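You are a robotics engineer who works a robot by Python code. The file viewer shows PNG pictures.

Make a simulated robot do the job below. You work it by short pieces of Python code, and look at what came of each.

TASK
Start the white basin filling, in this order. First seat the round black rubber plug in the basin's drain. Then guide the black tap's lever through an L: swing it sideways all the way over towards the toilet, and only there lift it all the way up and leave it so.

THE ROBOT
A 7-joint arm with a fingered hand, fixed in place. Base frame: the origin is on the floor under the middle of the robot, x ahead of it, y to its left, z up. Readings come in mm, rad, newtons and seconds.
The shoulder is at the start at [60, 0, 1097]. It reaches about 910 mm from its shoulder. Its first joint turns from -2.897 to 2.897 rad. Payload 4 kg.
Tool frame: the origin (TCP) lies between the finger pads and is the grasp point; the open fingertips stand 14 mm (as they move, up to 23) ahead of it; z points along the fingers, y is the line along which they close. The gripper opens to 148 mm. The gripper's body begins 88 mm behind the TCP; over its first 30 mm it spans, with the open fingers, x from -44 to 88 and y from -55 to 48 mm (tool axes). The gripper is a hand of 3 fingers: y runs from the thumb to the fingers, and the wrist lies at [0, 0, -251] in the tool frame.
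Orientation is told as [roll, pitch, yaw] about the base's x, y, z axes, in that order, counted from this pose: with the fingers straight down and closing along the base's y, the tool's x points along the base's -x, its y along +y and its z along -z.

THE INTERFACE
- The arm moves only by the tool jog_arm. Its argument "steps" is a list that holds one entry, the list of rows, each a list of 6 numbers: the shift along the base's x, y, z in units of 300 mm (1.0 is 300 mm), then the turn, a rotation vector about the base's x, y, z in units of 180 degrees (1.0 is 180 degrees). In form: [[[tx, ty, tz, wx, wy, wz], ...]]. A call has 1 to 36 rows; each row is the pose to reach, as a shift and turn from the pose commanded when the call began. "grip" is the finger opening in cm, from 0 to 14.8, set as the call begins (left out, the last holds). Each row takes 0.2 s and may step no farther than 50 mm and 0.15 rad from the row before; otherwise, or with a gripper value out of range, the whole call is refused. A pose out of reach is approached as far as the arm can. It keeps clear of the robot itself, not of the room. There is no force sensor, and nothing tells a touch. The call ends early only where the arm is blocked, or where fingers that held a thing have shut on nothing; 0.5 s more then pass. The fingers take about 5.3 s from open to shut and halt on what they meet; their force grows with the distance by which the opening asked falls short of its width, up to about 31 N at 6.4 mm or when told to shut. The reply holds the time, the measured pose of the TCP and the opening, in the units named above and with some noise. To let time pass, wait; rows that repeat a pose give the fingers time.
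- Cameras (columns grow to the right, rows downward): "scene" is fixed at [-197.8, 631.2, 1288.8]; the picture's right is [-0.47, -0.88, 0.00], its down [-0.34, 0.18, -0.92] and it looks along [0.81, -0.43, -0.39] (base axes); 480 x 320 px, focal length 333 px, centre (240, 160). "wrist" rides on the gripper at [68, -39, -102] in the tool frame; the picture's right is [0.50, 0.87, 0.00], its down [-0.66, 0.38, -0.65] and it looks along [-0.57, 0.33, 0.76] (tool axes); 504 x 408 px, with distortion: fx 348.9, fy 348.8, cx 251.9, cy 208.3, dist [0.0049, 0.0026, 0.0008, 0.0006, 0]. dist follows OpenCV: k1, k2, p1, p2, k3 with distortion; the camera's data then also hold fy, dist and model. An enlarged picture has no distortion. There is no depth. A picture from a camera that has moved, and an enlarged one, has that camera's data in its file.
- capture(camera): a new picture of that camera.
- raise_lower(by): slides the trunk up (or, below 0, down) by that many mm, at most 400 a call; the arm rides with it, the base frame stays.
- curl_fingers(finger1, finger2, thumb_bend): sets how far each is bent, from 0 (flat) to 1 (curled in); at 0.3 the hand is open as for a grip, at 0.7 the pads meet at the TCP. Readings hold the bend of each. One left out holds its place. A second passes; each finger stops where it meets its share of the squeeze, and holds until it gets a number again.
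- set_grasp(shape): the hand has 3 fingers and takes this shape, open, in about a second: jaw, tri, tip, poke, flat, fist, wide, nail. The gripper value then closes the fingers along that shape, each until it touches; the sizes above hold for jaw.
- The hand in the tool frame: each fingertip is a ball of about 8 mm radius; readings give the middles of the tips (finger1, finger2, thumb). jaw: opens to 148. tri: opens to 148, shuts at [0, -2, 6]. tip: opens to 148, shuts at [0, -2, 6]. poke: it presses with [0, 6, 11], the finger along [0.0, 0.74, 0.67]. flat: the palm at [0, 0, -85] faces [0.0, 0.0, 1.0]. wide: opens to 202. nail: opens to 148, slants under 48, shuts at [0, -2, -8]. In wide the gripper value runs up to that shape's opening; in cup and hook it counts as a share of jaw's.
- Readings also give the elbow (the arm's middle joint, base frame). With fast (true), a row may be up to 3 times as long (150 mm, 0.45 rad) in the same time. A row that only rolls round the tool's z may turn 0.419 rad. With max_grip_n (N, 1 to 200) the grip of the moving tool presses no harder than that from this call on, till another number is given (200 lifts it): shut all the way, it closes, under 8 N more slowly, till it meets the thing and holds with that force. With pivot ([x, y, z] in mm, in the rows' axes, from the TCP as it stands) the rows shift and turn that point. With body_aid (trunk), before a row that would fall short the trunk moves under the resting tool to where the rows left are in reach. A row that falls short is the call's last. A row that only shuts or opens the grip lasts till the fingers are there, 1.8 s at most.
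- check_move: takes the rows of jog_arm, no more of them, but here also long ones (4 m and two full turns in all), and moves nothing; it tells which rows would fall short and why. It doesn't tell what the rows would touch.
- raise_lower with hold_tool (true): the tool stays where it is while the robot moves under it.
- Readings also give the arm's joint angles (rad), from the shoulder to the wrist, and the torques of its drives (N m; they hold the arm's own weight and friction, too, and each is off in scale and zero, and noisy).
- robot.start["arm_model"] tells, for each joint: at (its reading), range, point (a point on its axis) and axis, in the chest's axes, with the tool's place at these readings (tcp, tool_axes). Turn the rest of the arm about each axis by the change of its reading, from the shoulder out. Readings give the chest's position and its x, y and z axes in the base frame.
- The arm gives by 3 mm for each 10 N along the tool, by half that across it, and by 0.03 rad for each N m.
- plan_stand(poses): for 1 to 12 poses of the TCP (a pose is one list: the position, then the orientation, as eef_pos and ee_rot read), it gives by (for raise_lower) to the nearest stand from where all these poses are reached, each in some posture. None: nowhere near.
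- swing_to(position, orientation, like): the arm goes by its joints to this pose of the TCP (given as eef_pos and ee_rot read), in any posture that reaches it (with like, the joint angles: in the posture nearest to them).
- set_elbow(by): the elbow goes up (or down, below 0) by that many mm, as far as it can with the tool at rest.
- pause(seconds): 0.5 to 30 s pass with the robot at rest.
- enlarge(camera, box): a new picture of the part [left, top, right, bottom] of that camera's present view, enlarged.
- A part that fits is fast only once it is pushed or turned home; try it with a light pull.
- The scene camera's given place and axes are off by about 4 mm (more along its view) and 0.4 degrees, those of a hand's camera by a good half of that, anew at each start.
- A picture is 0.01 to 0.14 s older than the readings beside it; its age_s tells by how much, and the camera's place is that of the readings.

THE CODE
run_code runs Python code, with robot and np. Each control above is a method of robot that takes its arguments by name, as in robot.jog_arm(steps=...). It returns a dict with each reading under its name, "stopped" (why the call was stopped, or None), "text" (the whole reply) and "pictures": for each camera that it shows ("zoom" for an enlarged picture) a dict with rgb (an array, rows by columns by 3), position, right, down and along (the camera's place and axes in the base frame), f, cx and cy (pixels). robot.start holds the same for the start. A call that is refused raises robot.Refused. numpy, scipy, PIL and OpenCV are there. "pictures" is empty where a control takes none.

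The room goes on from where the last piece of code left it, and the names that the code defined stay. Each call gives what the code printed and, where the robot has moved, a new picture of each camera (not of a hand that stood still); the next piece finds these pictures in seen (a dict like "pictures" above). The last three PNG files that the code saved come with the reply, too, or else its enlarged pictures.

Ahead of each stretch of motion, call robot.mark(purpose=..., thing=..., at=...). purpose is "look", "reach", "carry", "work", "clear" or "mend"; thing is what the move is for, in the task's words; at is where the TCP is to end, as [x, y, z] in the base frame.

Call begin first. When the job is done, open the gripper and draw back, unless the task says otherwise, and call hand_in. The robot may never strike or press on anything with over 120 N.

Request:
begin()

```text
The code runs in /workdir/runs/start0.
t: 0.0
eef_pos: [538.4, 8.7, 1163.3]
ee_rot: [0.001, -0.001, 0.0]
width: 148.1
shape: jaw
bend: [0.3, 0.3, 0.3]
fingertips: [[70.6, 41.6, 5.8], [-70.9, 40.5, 6.4], [0.1, -82.2, 6.1]]
joint angles: [-0.002, 0.363, 0.024, 1.269, -0.009, 1.508, -1.546]
joint torques: [-0.53, -15.09, -0.22, -6.82, -0.14, 0.09, -0.4]
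elbow: [213.5, 0.5, 1396.6]
trunk travel left (down, up): [-532.0, 58.0]
chest position: [-0.4, 0.5, 1097.9]
chest axes: [[1.0, 0.0, -0.0001], [0.0, 1.0, -0.0001], [0.0001, 0.0001, 1.0]]
at 0 s; pictures: scene, wrist
```

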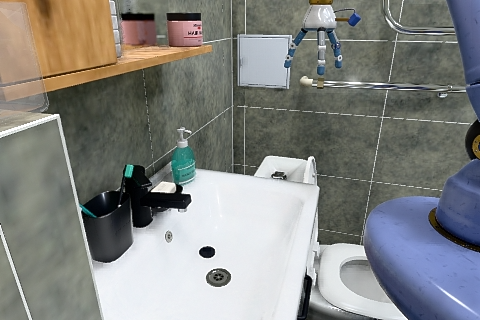

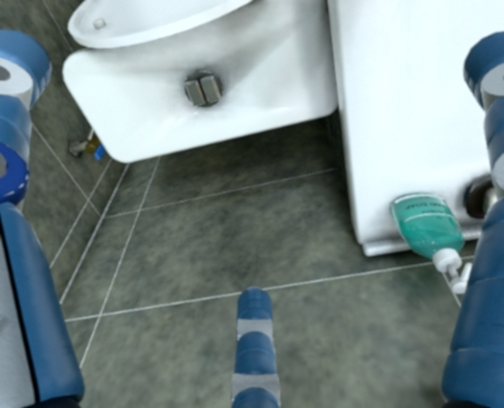

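```python
from PIL import Image
import cv2, json
s=robot.start
for k,v in s.items():
    if k not in('pictures',): print(k,v)
for c,p in s['pictures'].items():
    print(c,{k:v for k,v in p.items() if k!='rgb'})
z1=robot.enlarge(camera='scene',box=[110,150,230,240])
z2=robot.enlarge(camera='scene',box=[170,230,260,300])
z3=robot.enlarge(camera='scene',box=[0,80,360,320])
for z in(z1,z2,z3):
    print({k:(v if k!='rgb' else v.shape) for k,v in z['pictures']['zoom'].items()})
```

```text
stopped None
text t: 0.0
eef_pos: [538.4, 8.7, 1163.3]
ee_rot: [0.001, -0.001, 0.0]
width: 148.1
shape: jaw
bend: [0.3, 0.3, 0.3]
fingertips: [[70.6, 41.6, 5.8], [-70.9, 40.5, 6.4], [0.1, -82.2, 6.1]]
joint angles: [-0.002, 0.363, 0.024, 1.269, -0.009, 1.508, -1.546]
joint torques: [-0.53, -15.09, -0.22, -6.82, -0.14, 0.09, -0.4]
elbow: [213.5, 0.5, 1396.6]
trunk travel left (down, up): [-532.0, 58.0]
chest position: [-0.4, 0.5, 1097.9]
chest axes: [[1.0, 0.0, -0.0001], [0.0, 1.0, -0.0001], [0.0001, 0.0001, 1.0]]
t 0.0
eef_pos [538.4, 8.7, 1163.3]
ee_rot [0.001, -0.001, 0.0]
width 148.1
shape jaw
bend [0.3, 0.3, 0.3]
fingertips [[70.6, 41.6, 5.8], [-70.9, 40.5, 6.4], [0.1, -82.2, 6.1]]
joint angles [-0.002, 0.363, 0.024, 1.269, -0.009, 1.508, -1.546]
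joint torques [-0.53, -15.09, -0.22, -6.82, -0.14, 0.09, -0.4]
elbow [213.5, 0.5, 1396.6]
trunk travel left (down, up) [-532.0, 58.0]
chest position [-0.4, 0.5, 1097.9]
chest axes [[1.0, 0.0, -0.0001], [0.0, 1.0, -0.0001], [0.0001, 0.0001, 1.0]]
arm_model {'at': [-0.00175, 0.36355, 0.02409, 1.26973, -0.00855, 1.50831, -1.54601], 'range': [[-2.86234, 2.86234], [-1.46608, 2.05949], [-2.56563, 2.56563], [0.03491, 2.56563], [-2.86234, 2.86234], [-2.00713, 2.00713], [-3.00197, 3.00197]], 'point': [[59.9, -0.1, -161.7], [59.9, -0.1, 0.2], [95.8, 0.0, 94.6], [213.7, 1.1, 301.8], [319.2, 3.4, 331.8], [538.7, 8.8, 318.1], [538.7, 8.8, 248.1]], 'axis': [[0.0001, 0.0001, -1.0], [-0.0018, 1.0, 0.0001], [0.3555, 0.0006, 0.9347], [-0.0243, 0.9997, 0.0086], [0.9978, 0.0248, -0.0623], [-0.0248, 0.9997, 0.0001], [0.0002, 0.0001, -1.0]], 'slides': [False, False, False, False, False, False, False], 'tcp': [538.7, 8.9, 67.5], 'tool_axes': [[-1.0, -0.0001, -0.0002], [-0.0001, 1.0, 0.0001], [0.0002, 0.0001, -1.0]]}
scene {'position': array([-197.8,  631.2, 1288.8]), 'right': array([-0.4676, -0.8839,  0.    ]), 'down': array([-0.3433,  0.1816, -0.9215]), 'along': array([ 0.8145, -0.4309, -0.3884]), 'f': 333.0, 'cx': 240.0, 'cy': 160.0, 'age_s': 0.079}
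wrist {'position': array([ 471.4,  -29.6, 1265.8]), 'right': array([-5.008e-01,  8.656e-01, -4.000e-04]), 'down': array([0.6548, 0.3791, 0.6538]), 'along': array([ 0.5661,  0.3271, -0.7566]), 'f': 348.9, 'cx': 251.9, 'cy': 208.3, 'fy': 348.8, 'dist': array([0.0049, 0.0026, 0.0008, 0.0006, 0.    ]), 'model': 'radial', 'age_s': 0.024}
{'position': array([-197.8,  631.2, 1288.8]), 'right': array([-0.4676, -0.8839,  0.    ]), 'down': array([-0.3433,  0.1816, -0.9215]), 'along': array([ 0.8145, -0.4309, -0.3884]), 'f': 1184.0, 'cx': 488.9, 'cy': 35.6, 'age_s': 0.079, 'rgb': (320, 480, 3)}
{'position': array([-197.8,  631.2, 1288.8]), 'right': array([-0.4676, -0.8839,  0.    ]), 'down': array([-0.3433,  0.1816, -0.9215]), 'along': array([ 0.8145, -0.4309, -0.3884]), 'f': 1522.3, 'cx': 354.3, 'cy': -320.0, 'age_s': 0.079, 'rgb': (320, 480, 3)}
{'position': array([-197.8,  631.2, 1288.8]), 'right': array([-0.4676, -0.8839,  0.    ]), 'down': array([-0.3433,  0.1816, -0.9215]), 'along': array([ 0.8145, -0.4309, -0.3884]), 'f': 444.0, 'cx': 320.0, 'cy': 106.7, 'age_s': 0.079, 'rgb': (320, 480, 3)}
at 0 s; pictures: 002_zoom.png, 003_zoom.png, 004_zoom.png
```

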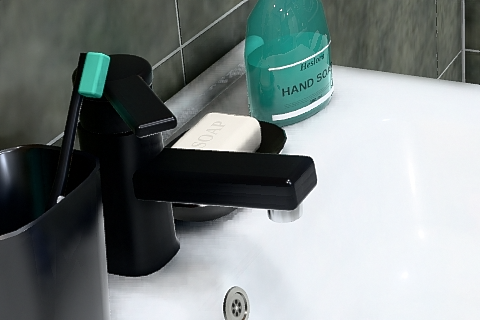

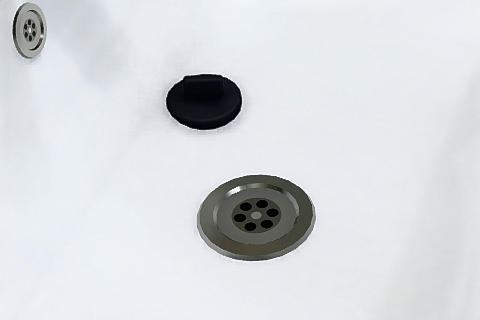

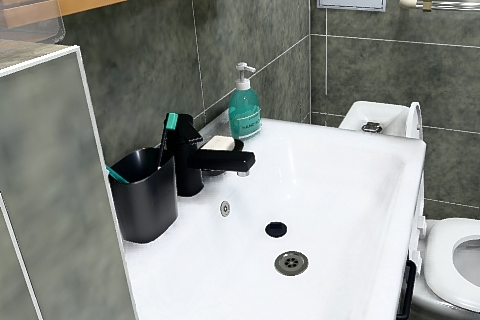

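```python
def ray(p,u,v):
    if 'dist' in p and p.get('dist') is not None:
        K=np.array([[p['f'],0,p['cx']],[0,p.get('fy',p['f']),p['cy']],[0,0,1]])
        x,y=cv2.undistortPoints(np.array([[[u,v]]],float),K,np.array(p['dist']))[0,0]
    else:
        x=(u-p['cx'])/p['f'];y=(v-p['cy'])/p.get('fy',p['f'])
    d=np.array(p['along'])+x*np.array(p['right'])+y*np.array(p['down'])
    return np.array(p['position'],float),d/np.linalg.norm(d)
def tri(*rs):
    A=np.zeros((3,3));b=np.zeros(3)
    for o,d in rs:
        M=np.eye(3)-np.outer(d,d);A+=M;b+=M@o
    X=np.linalg.solve(A,b)
    return X.round(1),[round(float(np.linalg.norm(np.cross(X-o,d))),1) for o,d in rs]
def atz(r,z):
    o,d=r;return (o+d*(z-o[2])/d[2]).round(1)
def proj(p,X):
    X=np.asarray(X,float)-p['position']
    x=X@p['right']/(X@p['along']);y=X@p['down']/(X@p['along'])
    return np.stack([p['cx']+p['f']*x,p['cy']+p.get('fy',p['f'])*y],-1)
def zoom(cam,box):
    return robot.enlarge(camera=cam,box=box)['pictures']['zoom']
def save(p,name,sc=2,gamma=1.0,grid=0):
    im=p['rgb'].astype(np.float32)/255
    im=(im**gamma*255).astype(np.uint8)
    im=cv2.resize(im,None,fx=sc,fy=sc,interpolation=cv2.INTER_CUBIC)
    if grid:
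        for x in range(0,p['rgb'].shape[1],grid):
            cv2.line(im,(int((x+.5)*sc),0),(int((x+.5)*sc),8),(255,0,0),1);cv2.putText(im,str(x),(x*sc,20),0,0.35,(255,0,0))
        for y in range(0,p['rgb'].shape[0],grid):
            cv2.line(im,(0,int((y+.5)*sc)),(8,int((y+.5)*sc)),(255,0,0),1);cv2.putText(im,str(y),(10,y*sc+4),0,0.35,(255,0,0))
    Image.fromarray(im).save(name)
S0=s['pictures']['scene'];W0=s['pictures']['wrist']
print('flush',tri(ray(S0,279,175),ray(W0,203,89)))
print('pump',tri(ray(S0,181,130),ray(W0,461,283)))
print('corner',tri(ray(S0,196,169),ray(W0,364,250)))
zt=zoom('scene',[115,155,205,235]);save(zt,'a.png',2,0.45,40)
zp=zoom('scene',[180,240,255,290]);save(zp,'b.png',2,0.5,40)
save(S0,'c.png',3,0.8,40)
```

```text
flush (array([677.1,   9.7, 781.6]), [2.5, 2.5])
pump (array([ 645.9,  364.9, 1007.1]), [4.3, 4.3])
corner (array([724.3, 317.2, 874.1]), [25.0, 25.0])
at 0 s; pictures: a.png, b.png, c.png
```

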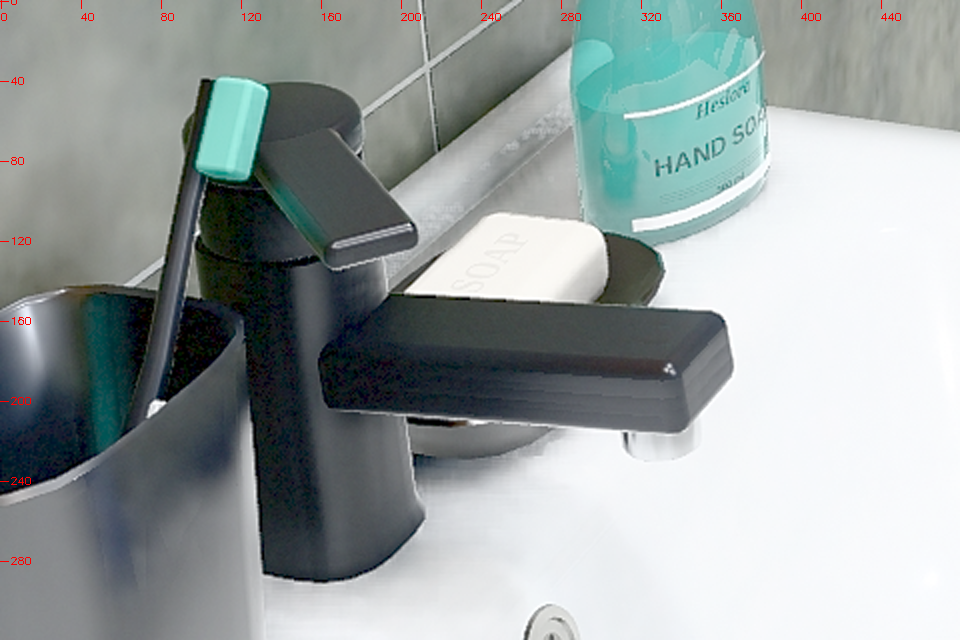

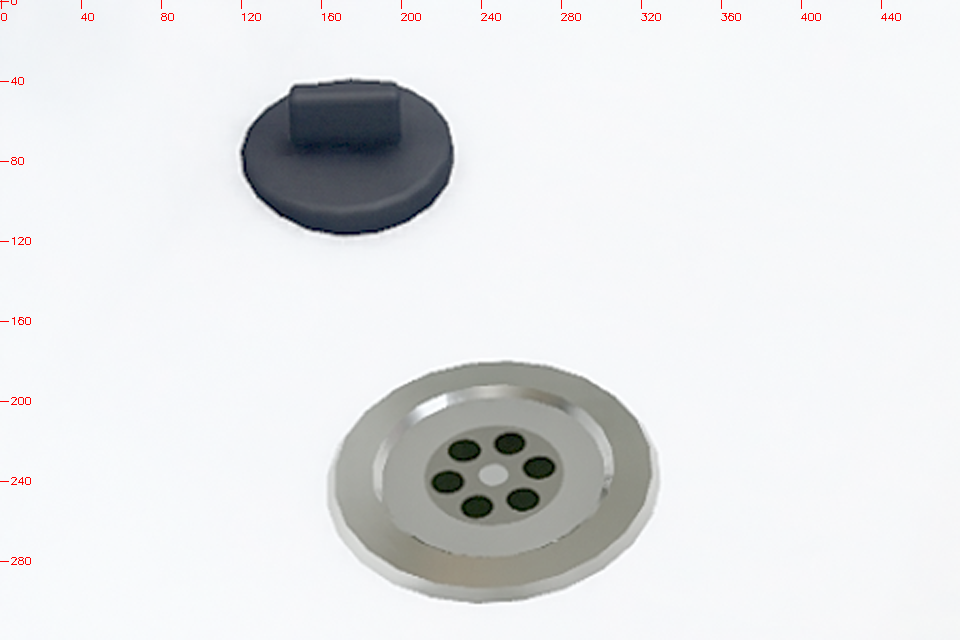

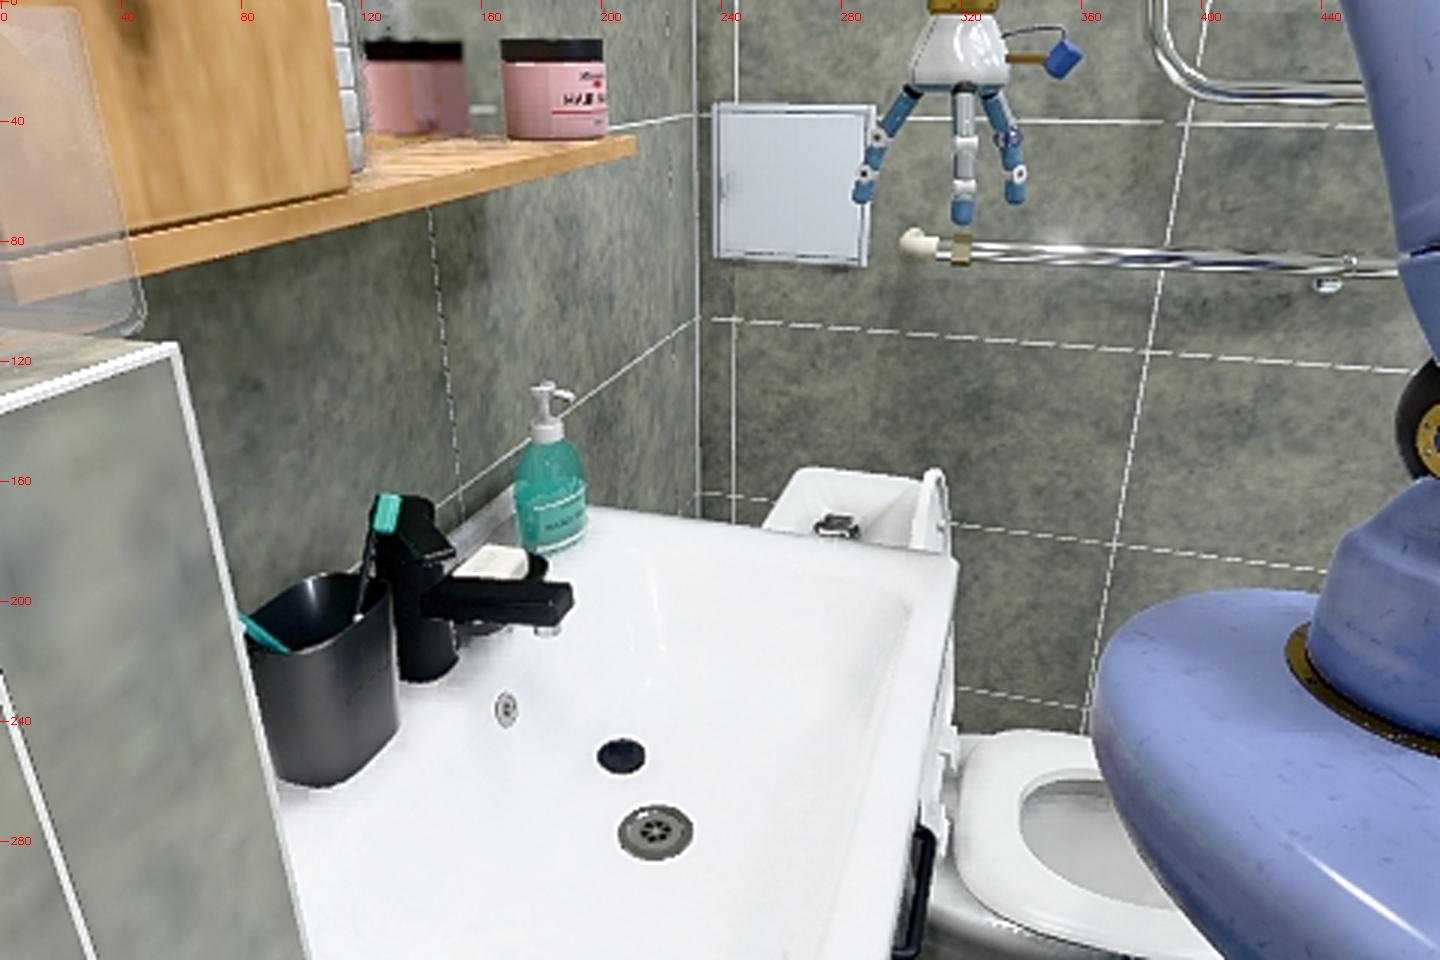

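```python
def c(u,v): return ray(S0,u/3-1/3,v/3-1/3)
for z in (850,870):
    print('z',z)
    for n,uv in dict(far_front=(957,560),front=(890,955),far_back=(590,503),bottle=(553,540),tapbase=(425,668),cup=(325,760)).items(): print(n,atz(c(*uv),z))
    for n,uv in dict(e0=(329,0),e1=(357,240),e2=(366,255),e3=(410,249),bottle=(418,205)).items(): print('w',n,atz(ray(W0,*uv),z))
for z in (720,750,780,800):
    P=atz(ray(zp,174,76),z);D=atz(ray(zp,247,237),z)
    print(z,P,D,'diam',106/zp['f']*((P-zp['position'])@zp['along']),166/zp['f']*((D-zp['position'])@zp['along']))
for z in (1150,1170,1190,1210):
    print('shelf',z,atz(c(635,137),z),atz(c(0,262),z),atz(c(178,343),z))
zw=zoom('wrist',[340,150,504,310]);save(zw,'a.png',2,0.8,40)
zb=zoom('scene',[150,120,230,200]);save(zb,'b.png',2,0.8,40)
```

```text
z 850
far_front [446.1  36.3 850. ]
front [106.5 368.5 850. ]
far_back [734.4 297.3 850. ]
bottle [667.1 362.1 850. ]
tapbase [497.5 525.6 850. ]
cup [416.5 610.9 850. ]
w e0 [495.   76.2 850. ]
w e1 [754.5 341.2 850. ]
w e2 [775.8 380.6 850. ]
w e3 [725.4 436.2 850. ]
w bottle [646.8 370.7 850. ]
z 870
far_front [416.8  63.4 870. ]
front [ 92.6 380.5 870. ]
far_back [691.9 312.5 870. ]
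bottle [627.7 374.4 870. ]
tapbase [465.8 530.4 870. ]
cup [388.5 611.9 870. ]
w e0 [493.9  71.1 870. ]
w e1 [740.9 323.4 870. ]
w e2 [761.2 360.9 870. ]
w e3 [713.2 413.8 870. ]
w bottle [638.4 351.5 870. ]
720 [480.1 371.2 720. ] [380.3 383.4 720. ] diam 44.02063520855816 62.19733999906161
750 [444.3 384.9 750. ] [349.8 396.5 750. ] diam 41.69729753671468 58.915267723924366
780 [408.6 398.7 780. ] [319.3 409.6 780. ] diam 39.37586769577254 55.63319544878713
800 [384.7 407.8 800. ] [299.  418.3 800. ] diam 37.82633997090978 53.4483806033876
shelf 1150 [1702.  -183.7 1150. ] [ 716.1  755.7 1150. ] [ 395.5  644.2 1150. ]
shelf 1170 [1428.2  -66.3 1170. ] [ 584.4  737.8 1170. ] [ 310.   642.3 1170. ]
shelf 1190 [1154.5   51.2 1190. ] [ 452.7  719.8 1190. ] [ 224.5  640.5 1190. ]
shelf 1210 [ 880.7  168.6 1210. ] [ 321.   701.9 1210. ] [ 139.   638.6 1210. ]
at 0 s; pictures: a.png, b.png
```

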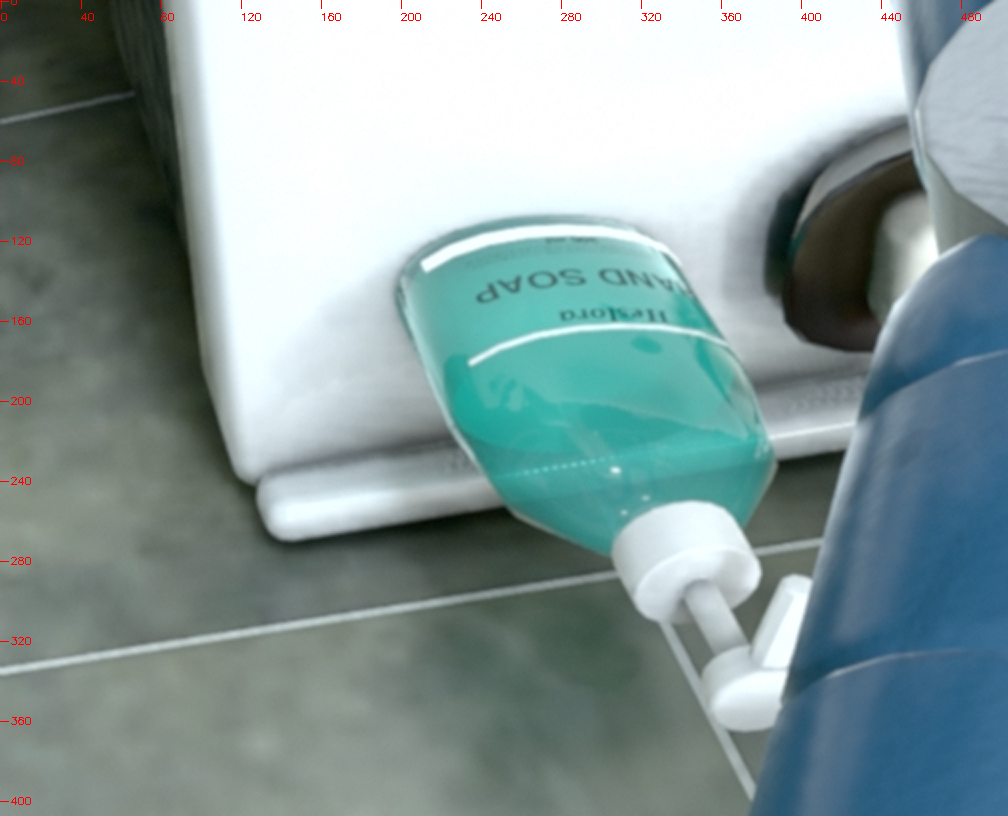

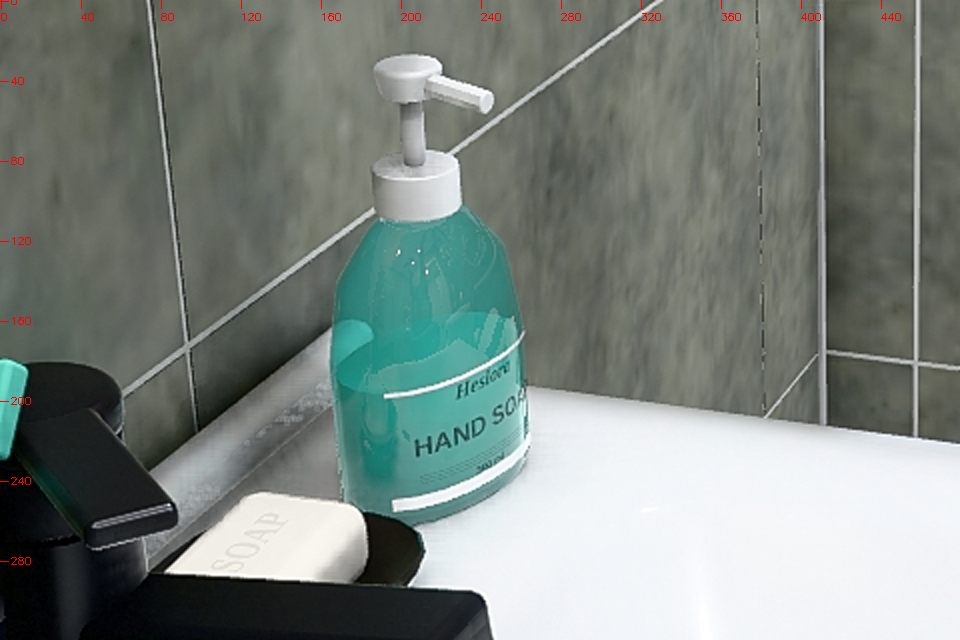

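```python
from scipy.spatial.transform import Rotation as Rot, Slerp
R0=np.diag([-1.,1,-1])
def Rof(rpy): return Rot.from_euler('xyz',rpy).as_matrix()@R0
def rpyof(R): return Rot.from_matrix(R@R0).as_euler('xyz')
cmd={'p':np.array([538.4,8.8,1163.4]),'R':Rof([0,0,0])}
def rows_of(poses):
    return [list(map(float,np.r_[(np.asarray(p)-cmd['p'])/300,Rot.from_matrix(R@cmd['R'].T).as_rotvec()/np.pi])) for p,R in poses]
def line(p1,R1=None,n=None,step=30,astep=0.1,p0=None,Rs=None,ease=True):
    p0=cmd['p'] if p0 is None else np.asarray(p0,float);Rs=cmd['R'] if Rs is None else Rs
    R1=Rs if R1 is None else R1;p1=np.asarray(p1,float)
    rv=Rot.from_matrix(R1@Rs.T).as_rotvec()
    if n is None: n=max(1,int(np.ceil(max(np.linalg.norm(p1-p0)/step,np.linalg.norm(rv)/astep))))
    out=[]
    for i in range(1,n+1):
        t=i/n
        if ease and n>3: t=0.5*t+0.5*(3*t*t-2*t**3)
        out.append((p0+(p1-p0)*t,Rot.from_rotvec(rv*t).as_matrix()@Rs))
    return out
def show(r):
    for k in ('stopped','t','eef_pos','ee_rot','width','bend','fingertips','joint angles','joint torques','elbow','trunk travel left (down, up)'): print(k,r.get(k))
log=[]
def go(poses,quiet=False,**kw):
    r=robot.jog_arm(steps=[rows_of(poses)],**kw)
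    if r['stopped'] is None:
        cmd['p'],cmd['R']=np.array(poses[-1][0],float),poses[-1][1]
    else:
        print('STOPPED',r['text']);cmd['p'],cmd['R']=np.array(r['eef_pos']),Rof(r['ee_rot'])
    if not quiet: show(r);print('cmd',cmd['p'].round(1),rpyof(cmd['R']).round(3))
    log.append(r)
    return r
def chk(poses): print(robot.check_move(steps=[rows_of(poses)])['text'])
path=line([425,255,1040],Rof([0,0,0.9]))
chk(path+[(np.array([444,385,765]),Rof([0,0,1.08])),(np.array([350,396,755]),Rof([0,0,1.08]))])
robot.mark(purpose='reach',thing='round black rubber plug',at=[444,385,768])
r=go(path,grip=11.0)
W1=r['pictures']['wrist'] if 'wrist' in r['pictures'] else None
print(r['pictures'].keys())
```

```text
every row is in reach
fingertips at the last pose, as now bent (base frame): [[281.0, 353.0, 750.0], [348.0, 478.0, 750.0], [423.0, 357.0, 750.0]]
stopped None
t 2.6
eef_pos [425.9, 254.5, 1040.3]
ee_rot [-0.002, -0.004, 0.9]
width 107.9
bend [0.4, 0.4, 0.41]
fingertips [[53.3, 31.2, 6.1], [-53.4, 31.3, 6.1], [-0.4, -63.2, 5.9]]
joint angles [-0.339, 0.333, 0.335, 1.723, -0.122, 1.101, -1.759]
joint torques [0.21, -14.58, 1.17, -6.19, -0.07, 0.0, -0.41]
elbow [189.4, 58.6, 1405.3]
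trunk travel left (down, up) [-532.0, 58.0]
cmd [ 425.  255. 1040.] [0.  0.  0.9]
dict_keys([])
at 3 s; pictures: scene, wrist
```

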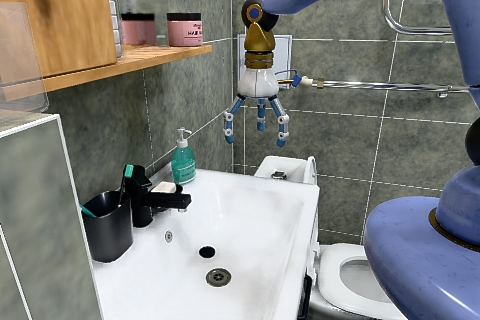

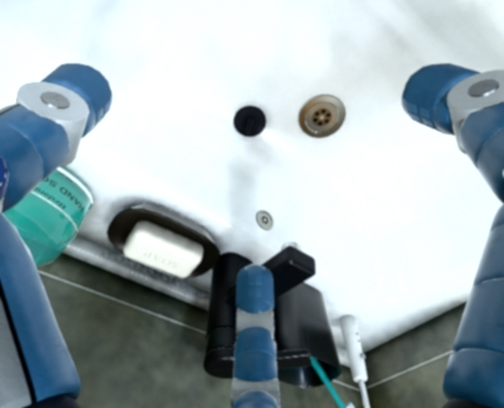

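```python
W1=seen['wrist'];S1=seen['scene'];r1=r
w1p=zoom('wrist',[225,70,355,170]);save(w1p,'a.png',2,0.55,40)
w1t=zoom('wrist',[180,200,380,400]);save(w1t,'b.png',2,0.45,40)
s1h=zoom('scene',[200,0,330,160]);save(s1h,'c.png',2,0.8,40)
```

```text
at 3 s; pictures: a.png, b.png, c.png
```

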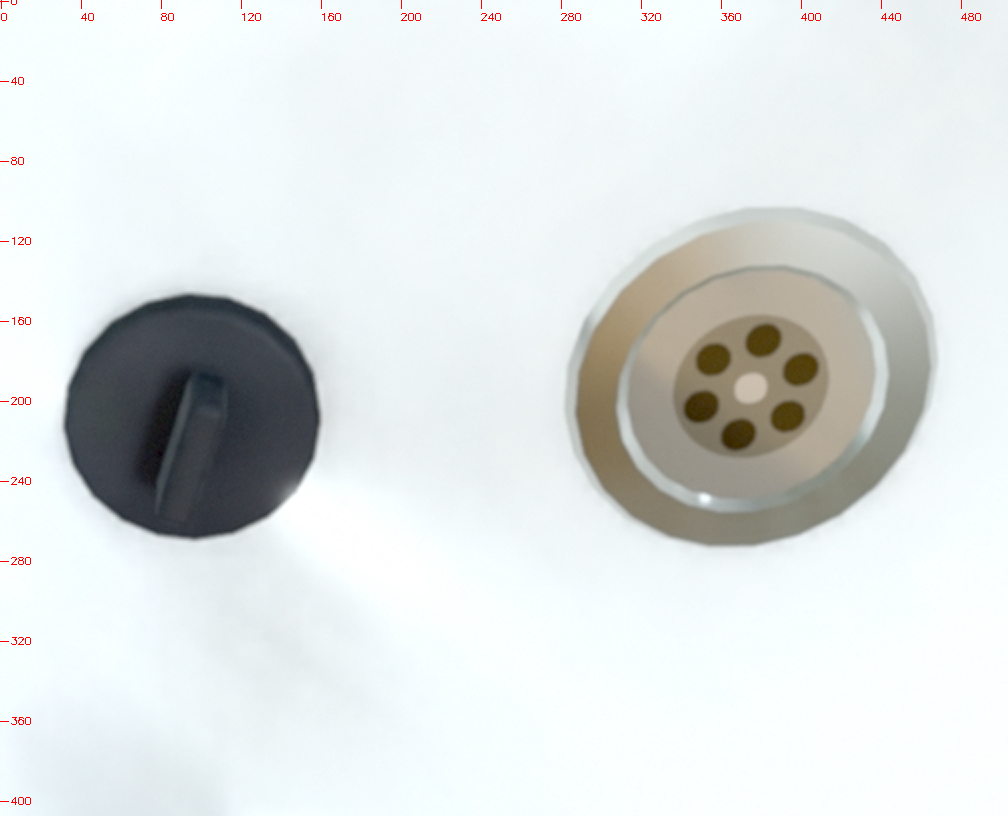

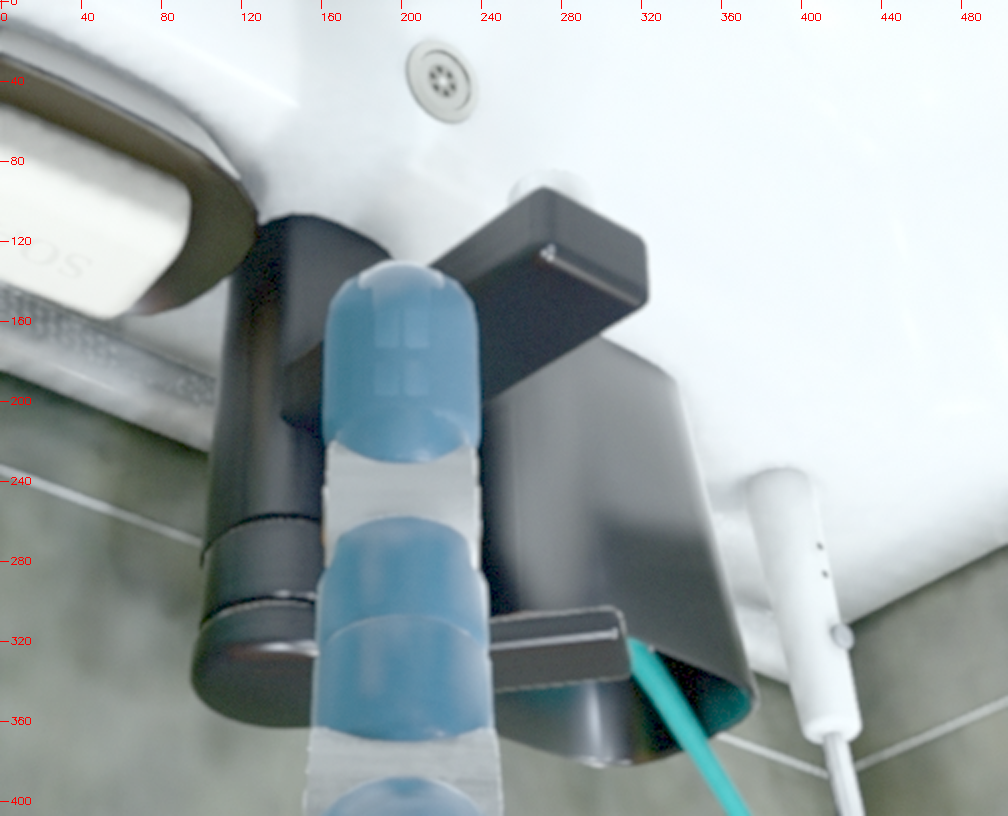

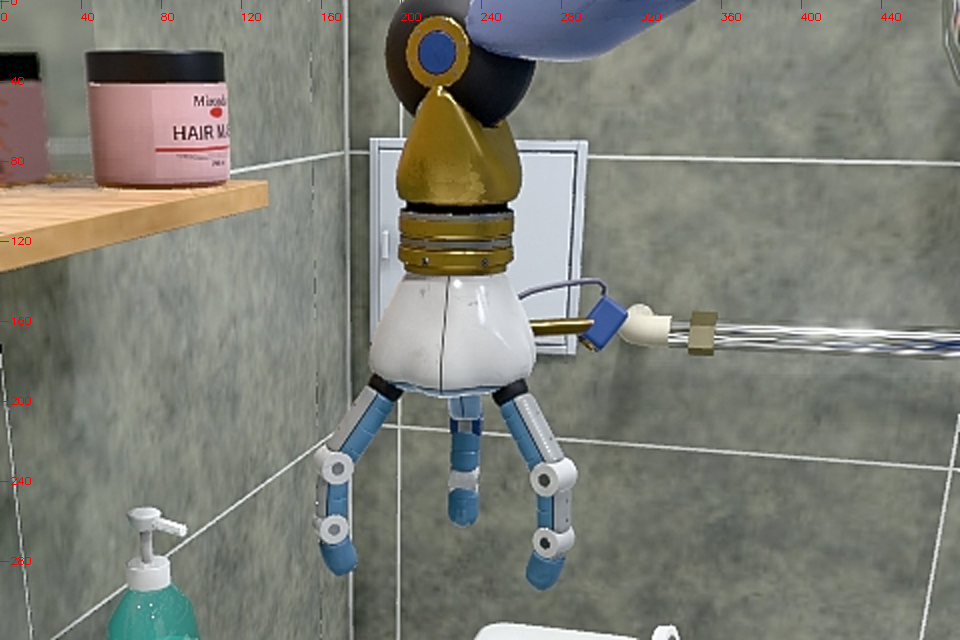

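```python
def h(p,u,v,sc=2): return ray(p,u/sc,v/sc)
print('drain',tri(h(zp,493.5,474.5),h(w1p,751,388)))
print('plug disc top',tri(h(zp,347,146),h(w1p,192,424)))
print('tab top near',tri(h(zp,396,87),h(w1p,208,410)))
print('tab top far',tri(h(zp,292,91),h(w1p,172,519)))
print('overflow',tri(c(507,709),h(w1t,442,81)))
print('spout top corner toilet side',tri(h(zt,722,315),h(w1t,547,253)))
print('spout top corner cam side',tri(h(zt,671,371),h(w1t,642,300)))
print('lever tip toilet side',tri(h(zt,412,224),h(w1t,618,634)))
print('lever tip other side',tri(h(zt,329,246),h(w1t,628,675)))
print('cap centre',tri(h(zt,275,115),h(w1t,278,688)))
for p in (S1,s1h):
    R=Rof(r1['ee_rot'])
    print(proj(p,np.array(r1['eef_pos'])+np.array(r1['fingertips'])@R.T)*2)
```

```text
drain (array([359.2, 390.7, 739. ]), [1.9, 1.9])
plug disc top (array([449.1, 381. , 745.3]), [2.4, 2.4])
tab top near (array([445. , 371.9, 759.2]), [2.2, 2.2])
tab top far (array([453.7, 390.2, 758.7]), [2.5, 2.5])
overflow (array([444.3, 475.1, 825.8]), [3.4, 3.4])
spout top corner toilet side (array([417.2, 426.7, 936.4]), [2.2, 2.2])
spout top corner cam side (array([396.9, 448.3, 935. ]), [2.3, 2.3])
lever tip toilet side (array([410.9, 507.7, 985. ]), [3.0, 3.0])
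lever tip other side (array([409.3, 528.8, 984.8]), [2.8, 2.8])
cap centre (array([494.9, 524.4, 984.6]), [3.0, 3.0])
[[560.041553   290.9252247 ]
 [464.9661025  284.55564659]
 [522.29693375 261.67157851]]
[[540.08310599 581.85044941]
 [349.93220501 569.11129317]
 [464.59386749 523.34315701]]
at 3 s; pictures: none, as the robot has not moved
```

```python
A=atz(h(w1p,208,412),757);B=atz(h(w1p,172,519),757);print(A,B,np.degrees(np.arctan2(*(B-A)[1::-1])))
Rg=Rof([0,0,1.12])
robot.mark(purpose='reach',thing='round black rubber plug',at=[449,381,760])
r=go(line([453,356,835],Rg,n=11),grip=4.8)
```

```text
[443.8 371.3 757. ] [452.2 388.8 757. ] 64.35899417569478
stopped None
t 5.3
eef_pos [452.0, 356.9, 833.8]
ee_rot [-0.005, 0.002, 1.116]
width 47.7
bend [0.57, 0.57, 0.57]
fingertips [[27.0, 16.2, 5.4], [-27.2, 16.0, 5.3], [0.1, -31.8, 6.4]]
joint angles [-0.534, 0.88, 0.305, 1.51, -0.333, 0.803, -1.717]
joint torques [-0.81, -19.97, 1.19, -5.06, -0.19, 0.08, -0.37]
elbow [298.4, 152.1, 1282.9]
trunk travel left (down, up) [-532.0, 58.0]
cmd [453. 356. 835.] [0.   0.   1.12]
at 5 s; pictures: scene, wrist
```

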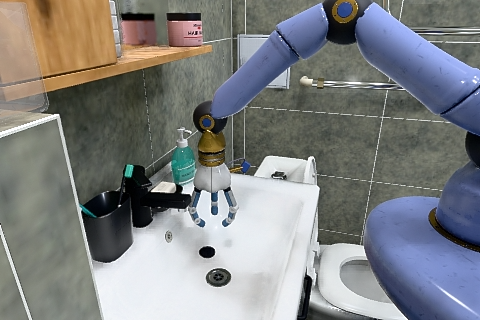

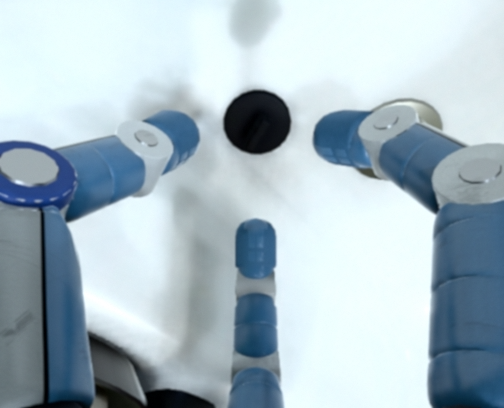

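```python
W2=seen['wrist'];S2=seen['scene'];r2=r
w2p=zoom('wrist',[207,80,307,162]);save(w2p,'a.png',2,0.45,40)
s2h=zoom('scene',[160,180,270,290]);save(s2h,'b.png',3,0.7,40)
print(W2['position'],w2p['position'],w2p['along'])
def tips(r): return np.array(r['eef_pos'])+np.array(r['fingertips'])@Rof(r['ee_rot']).T
print(tips(r2),proj(s2h,tips(r2))*3,proj(W2,tips(r2)))
```

```text
[458.5 279.3 936.3] [458.5 279.3 936.3] [-0.0422  0.6501 -0.7587]
[[425.60582479 339.73911305 828.37307876]
 [449.59402552 388.34215998 828.36567738]
 [480.54652556 342.81598637 827.55929182]] [[816.8523124  388.43688888]
 [622.43479609 391.55392751]
 [726.5787582  300.06284798]] [[334.55641292 143.47936809]
 [255.93516447 237.21967434]
 [178.12020951 140.27364072]]
at 5 s; pictures: a.png, b.png
```

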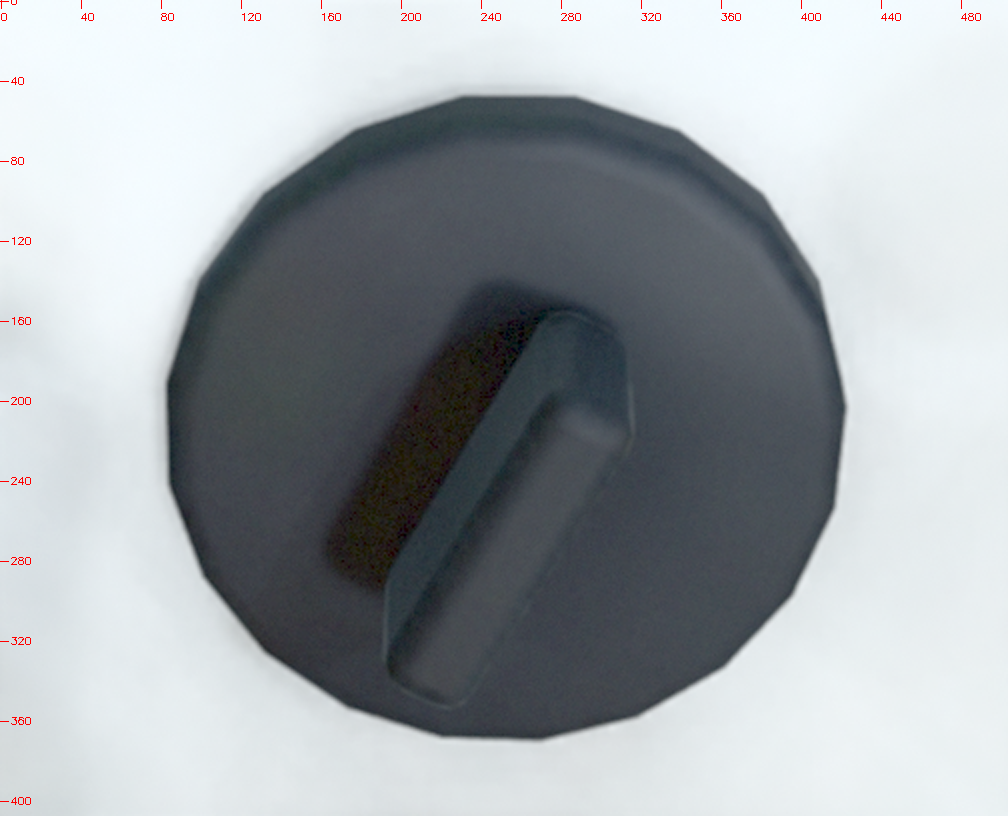

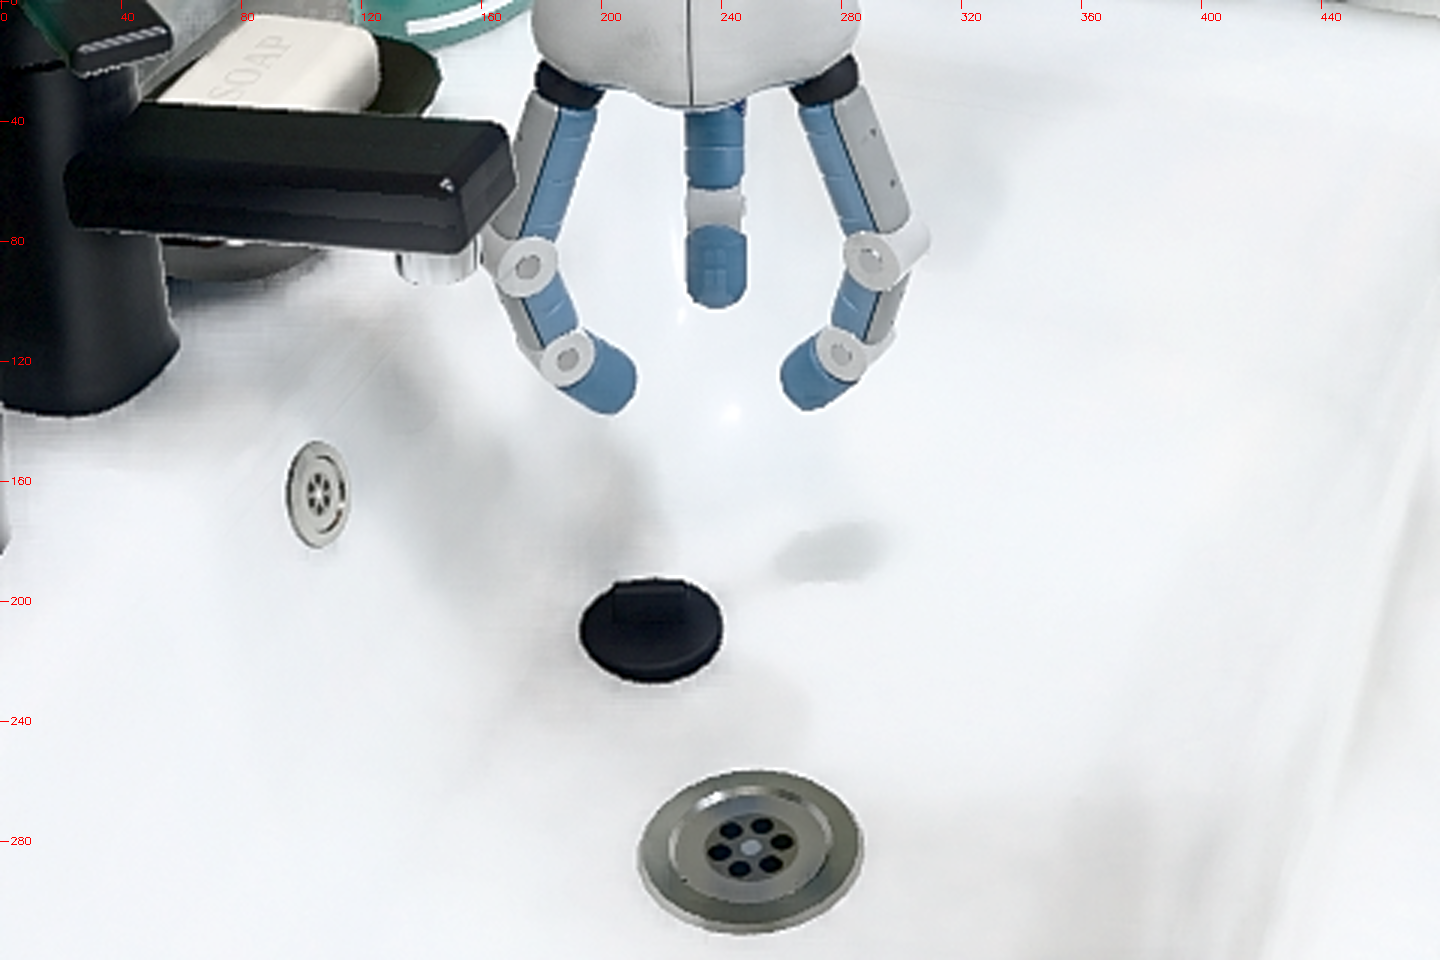

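```python
def overlay(p,name,pts,rad=8,sc=2,gamma=0.7,lines=()):
    save(p,name,sc,gamma,40);im=np.array(Image.open(name))
    for X in pts:
        uv=proj(p,X)*sc;d=(X-p['position'])@p['along']
        cv2.circle(im,tuple(int(round(x)) for x in uv),int(rad*p['f']/d*sc),(255,0,0),1)
    for L in lines:
        uv=(proj(p,np.array(L))*sc).round().astype(np.int32)
        cv2.polylines(im,[uv],False,(255,0,0),1)
    Image.fromarray(im).save(name)
s2f=zoom('scene',[180,190,250,236]);overlay(s2f,'a.png',tips(r2))
w2f=zoom('wrist',[130,80,380,282]);overlay(w2f,'b.png',tips(r2))
print('near',tri(h(w1p,208,410),h(w2p,595,418)),tri(h(zp,396,87),h(w2p,595,418)))
print('far',tri(h(w1p,172,519),h(w2p,422,700)),tri(h(zp,292,91),h(w2p,422,700)))
print('disc',tri(h(w1p,192,424),h(w2p,506,437)),tri(h(zp,347,146),h(w2p,506,437)))
```

```text
near (array([444.3, 374. , 749. ]), [0.9, 0.9]) (array([446.4, 370.9, 757.9]), [2.6, 2.6])
far (array([453.2, 394.6, 746. ]), [0.1, 0.1]) (array([454.9, 389.7, 757.8]), [2.5, 2.5])
disc (array([448.6, 384.7, 731.3]), [1.0, 1.0]) (array([450.8, 379.9, 743.7]), [2.9, 2.9])
at 5 s; pictures: a.png, b.png
```

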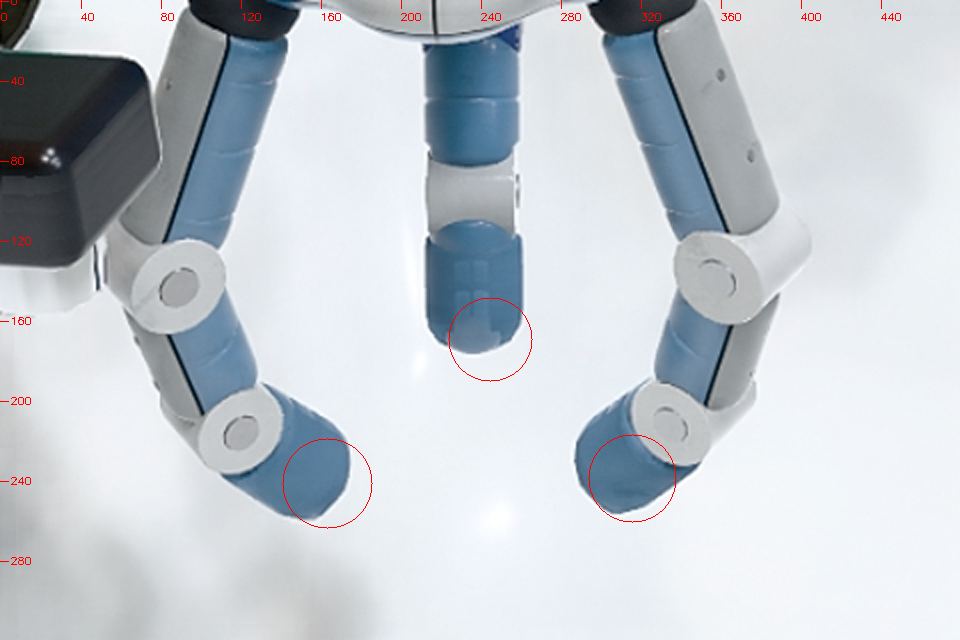

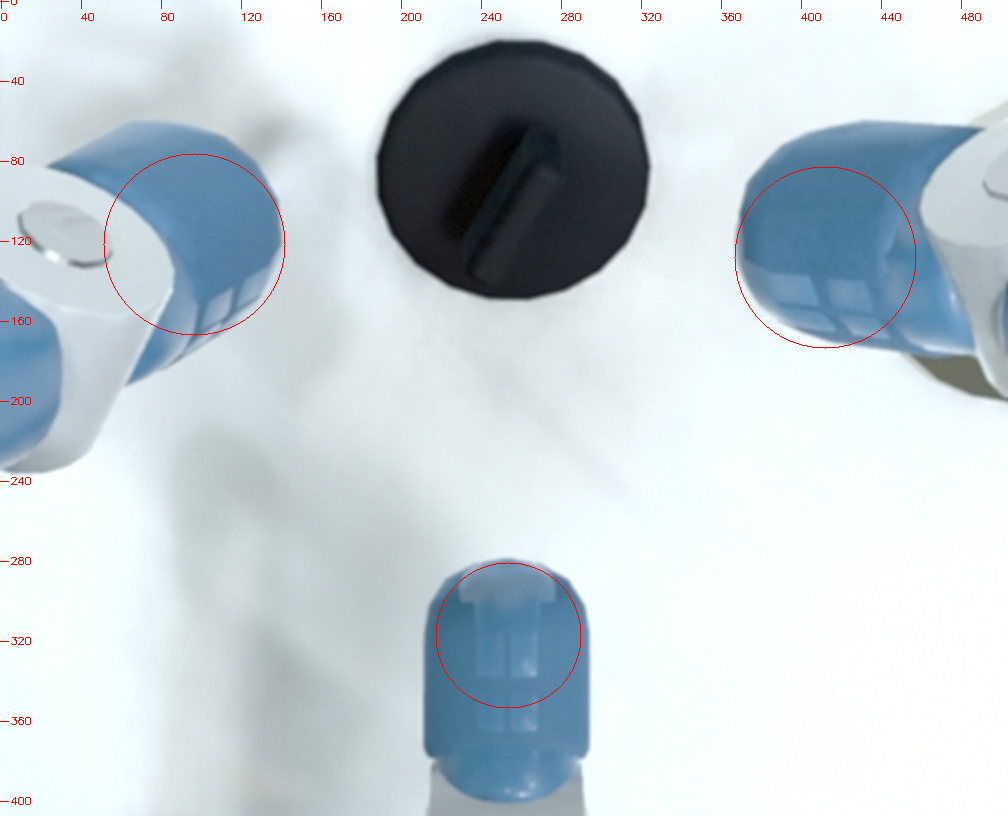

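```python
def cs(p,dx=0.0042,dy=0.0040):
    q=dict(p);q['cx']=p['cx']-dx*p['f'];q['cy']=p['cy']-dy*p['f'];return q
Z=cs(zp)
print('near',tri(h(w1p,208,410),h(w2p,595,418),h(Z,396,87)),tri(h(w2p,595,418),h(Z,396,87)))
print('far',tri(h(w1p,172,519),h(w2p,422,700),h(Z,292,91)),tri(h(w2p,422,700),h(Z,292,91)))
print('disc',tri(h(w1p,192,424),h(w2p,506,437),h(Z,347,146)),tri(h(w2p,506,437),h(Z,347,146)))
print('drain',tri(h(Z,493.5,474.5),h(w1p,751,388)))
def contour(p,thr=130,seed=None):
    g=cv2.resize(p['rgb'],None,fx=4,fy=4,interpolation=cv2.INTER_CUBIC).mean(2)
    m=(g<thr).astype(np.uint8)
    cs_,_=cv2.findContours(m,cv2.RETR_EXTERNAL,cv2.CHAIN_APPROX_NONE)
    for k in cs_:
        if cv2.pointPolygonTest(k,(seed[0]*4.,seed[1]*4.),False)>0: return (k[:,0,:]+.5)/4
for z in (731,736,740,744):
    X=atz(h(w2p,506,437),z)-[0,0,3]
    print(z,[round(np.ptp(contour(p,seed=sd)[:,0])/p['f']*((X-p['position'])@p['along']),2) for p,sd in((zp,(174,76)),(w1p,(96,210)),(w2p,(250,210)))])
```

```text
near (array([444.4, 370.5, 756.1]), [1.0, 1.1, 0.2]) (array([445. , 370. , 755.5]), [0.3, 0.3])
far (array([452.9, 389. , 755.9]), [0.7, 0.7, 0.2]) (array([453.5, 388.9, 755.6]), [0.1, 0.1])
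disc (array([448.6, 379.5, 742. ]), [1.2, 1.3, 0.4]) (array([449.4, 379. , 741.3]), [0.6, 0.6])
drain (array([357.7, 389.9, 736.9]), [0.1, 0.1])
731 [np.float64(42.62), np.float64(42.83), np.float64(44.55)]
736 [np.float64(42.59), np.float64(42.32), np.float64(43.48)]
740 [np.float64(42.56), np.float64(41.9), np.float64(42.61)]
744 [np.float64(42.54), np.float64(41.49), np.float64(41.76)]
at 5 s; pictures: none, as the robot has not moved
```

```python
tab=np.array([449.1,379.6,757.3])
G=tab+3.4*Rg[:,1]
robot.mark(purpose='reach',thing='round black rubber plug',at=G.round(1).tolist())
r=go(line(G,Rg,n=6),grip=2.6)
def avg(n=6):
    P=[];Q=[]
    for i in range(n):
        q=robot.capture(camera='wrist')
        if 'eef_pos' in q: P.append(q['eef_pos']);Q.append(q['ee_rot'])
        else: P.append(q['pictures']['wrist']['position']);Q.append(q['pictures']['wrist']['along'])
    return np.mean(P,0).round(2),np.std(P,0).round(2),np.mean(Q,0).round(4)
print(avg())
w3=zoom('wrist',[160,100,350,254]);overlay(w3,'a.png',tips(r),gamma=0.5)
s3=zoom('scene',[175,228,255,290]);overlay(cs(s3),'b.png',tips(r),gamma=0.5)
```

```text
stopped None
t 6.8
eef_pos [446.7, 381.5, 757.4]
ee_rot [-0.004, 0.002, 1.115]
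width 25.5
bend [0.63, 0.64, 0.63]
fingertips [[18.2, 9.7, 6.4], [-17.3, 10.8, 6.3], [0.4, -20.0, 5.9]]
joint angles [-0.621, 1.061, 0.248, 1.408, -0.34, 0.714, -1.681]
joint torques [-0.78, -20.11, 1.31, -4.08, -0.03, 0.01, -0.34]
elbow [309.7, 186.0, 1230.8]
trunk travel left (down, up) [-532.0, 58.0]
cmd [446.  381.1 757.3] [0.   0.   1.12]
(array([452.1, 303.5, 859.6]), array([0., 0., 0.]), array([-0.0419,  0.6509, -0.758 ]))
at 7 s; pictures: scene, wrist, a.png, b.png
```

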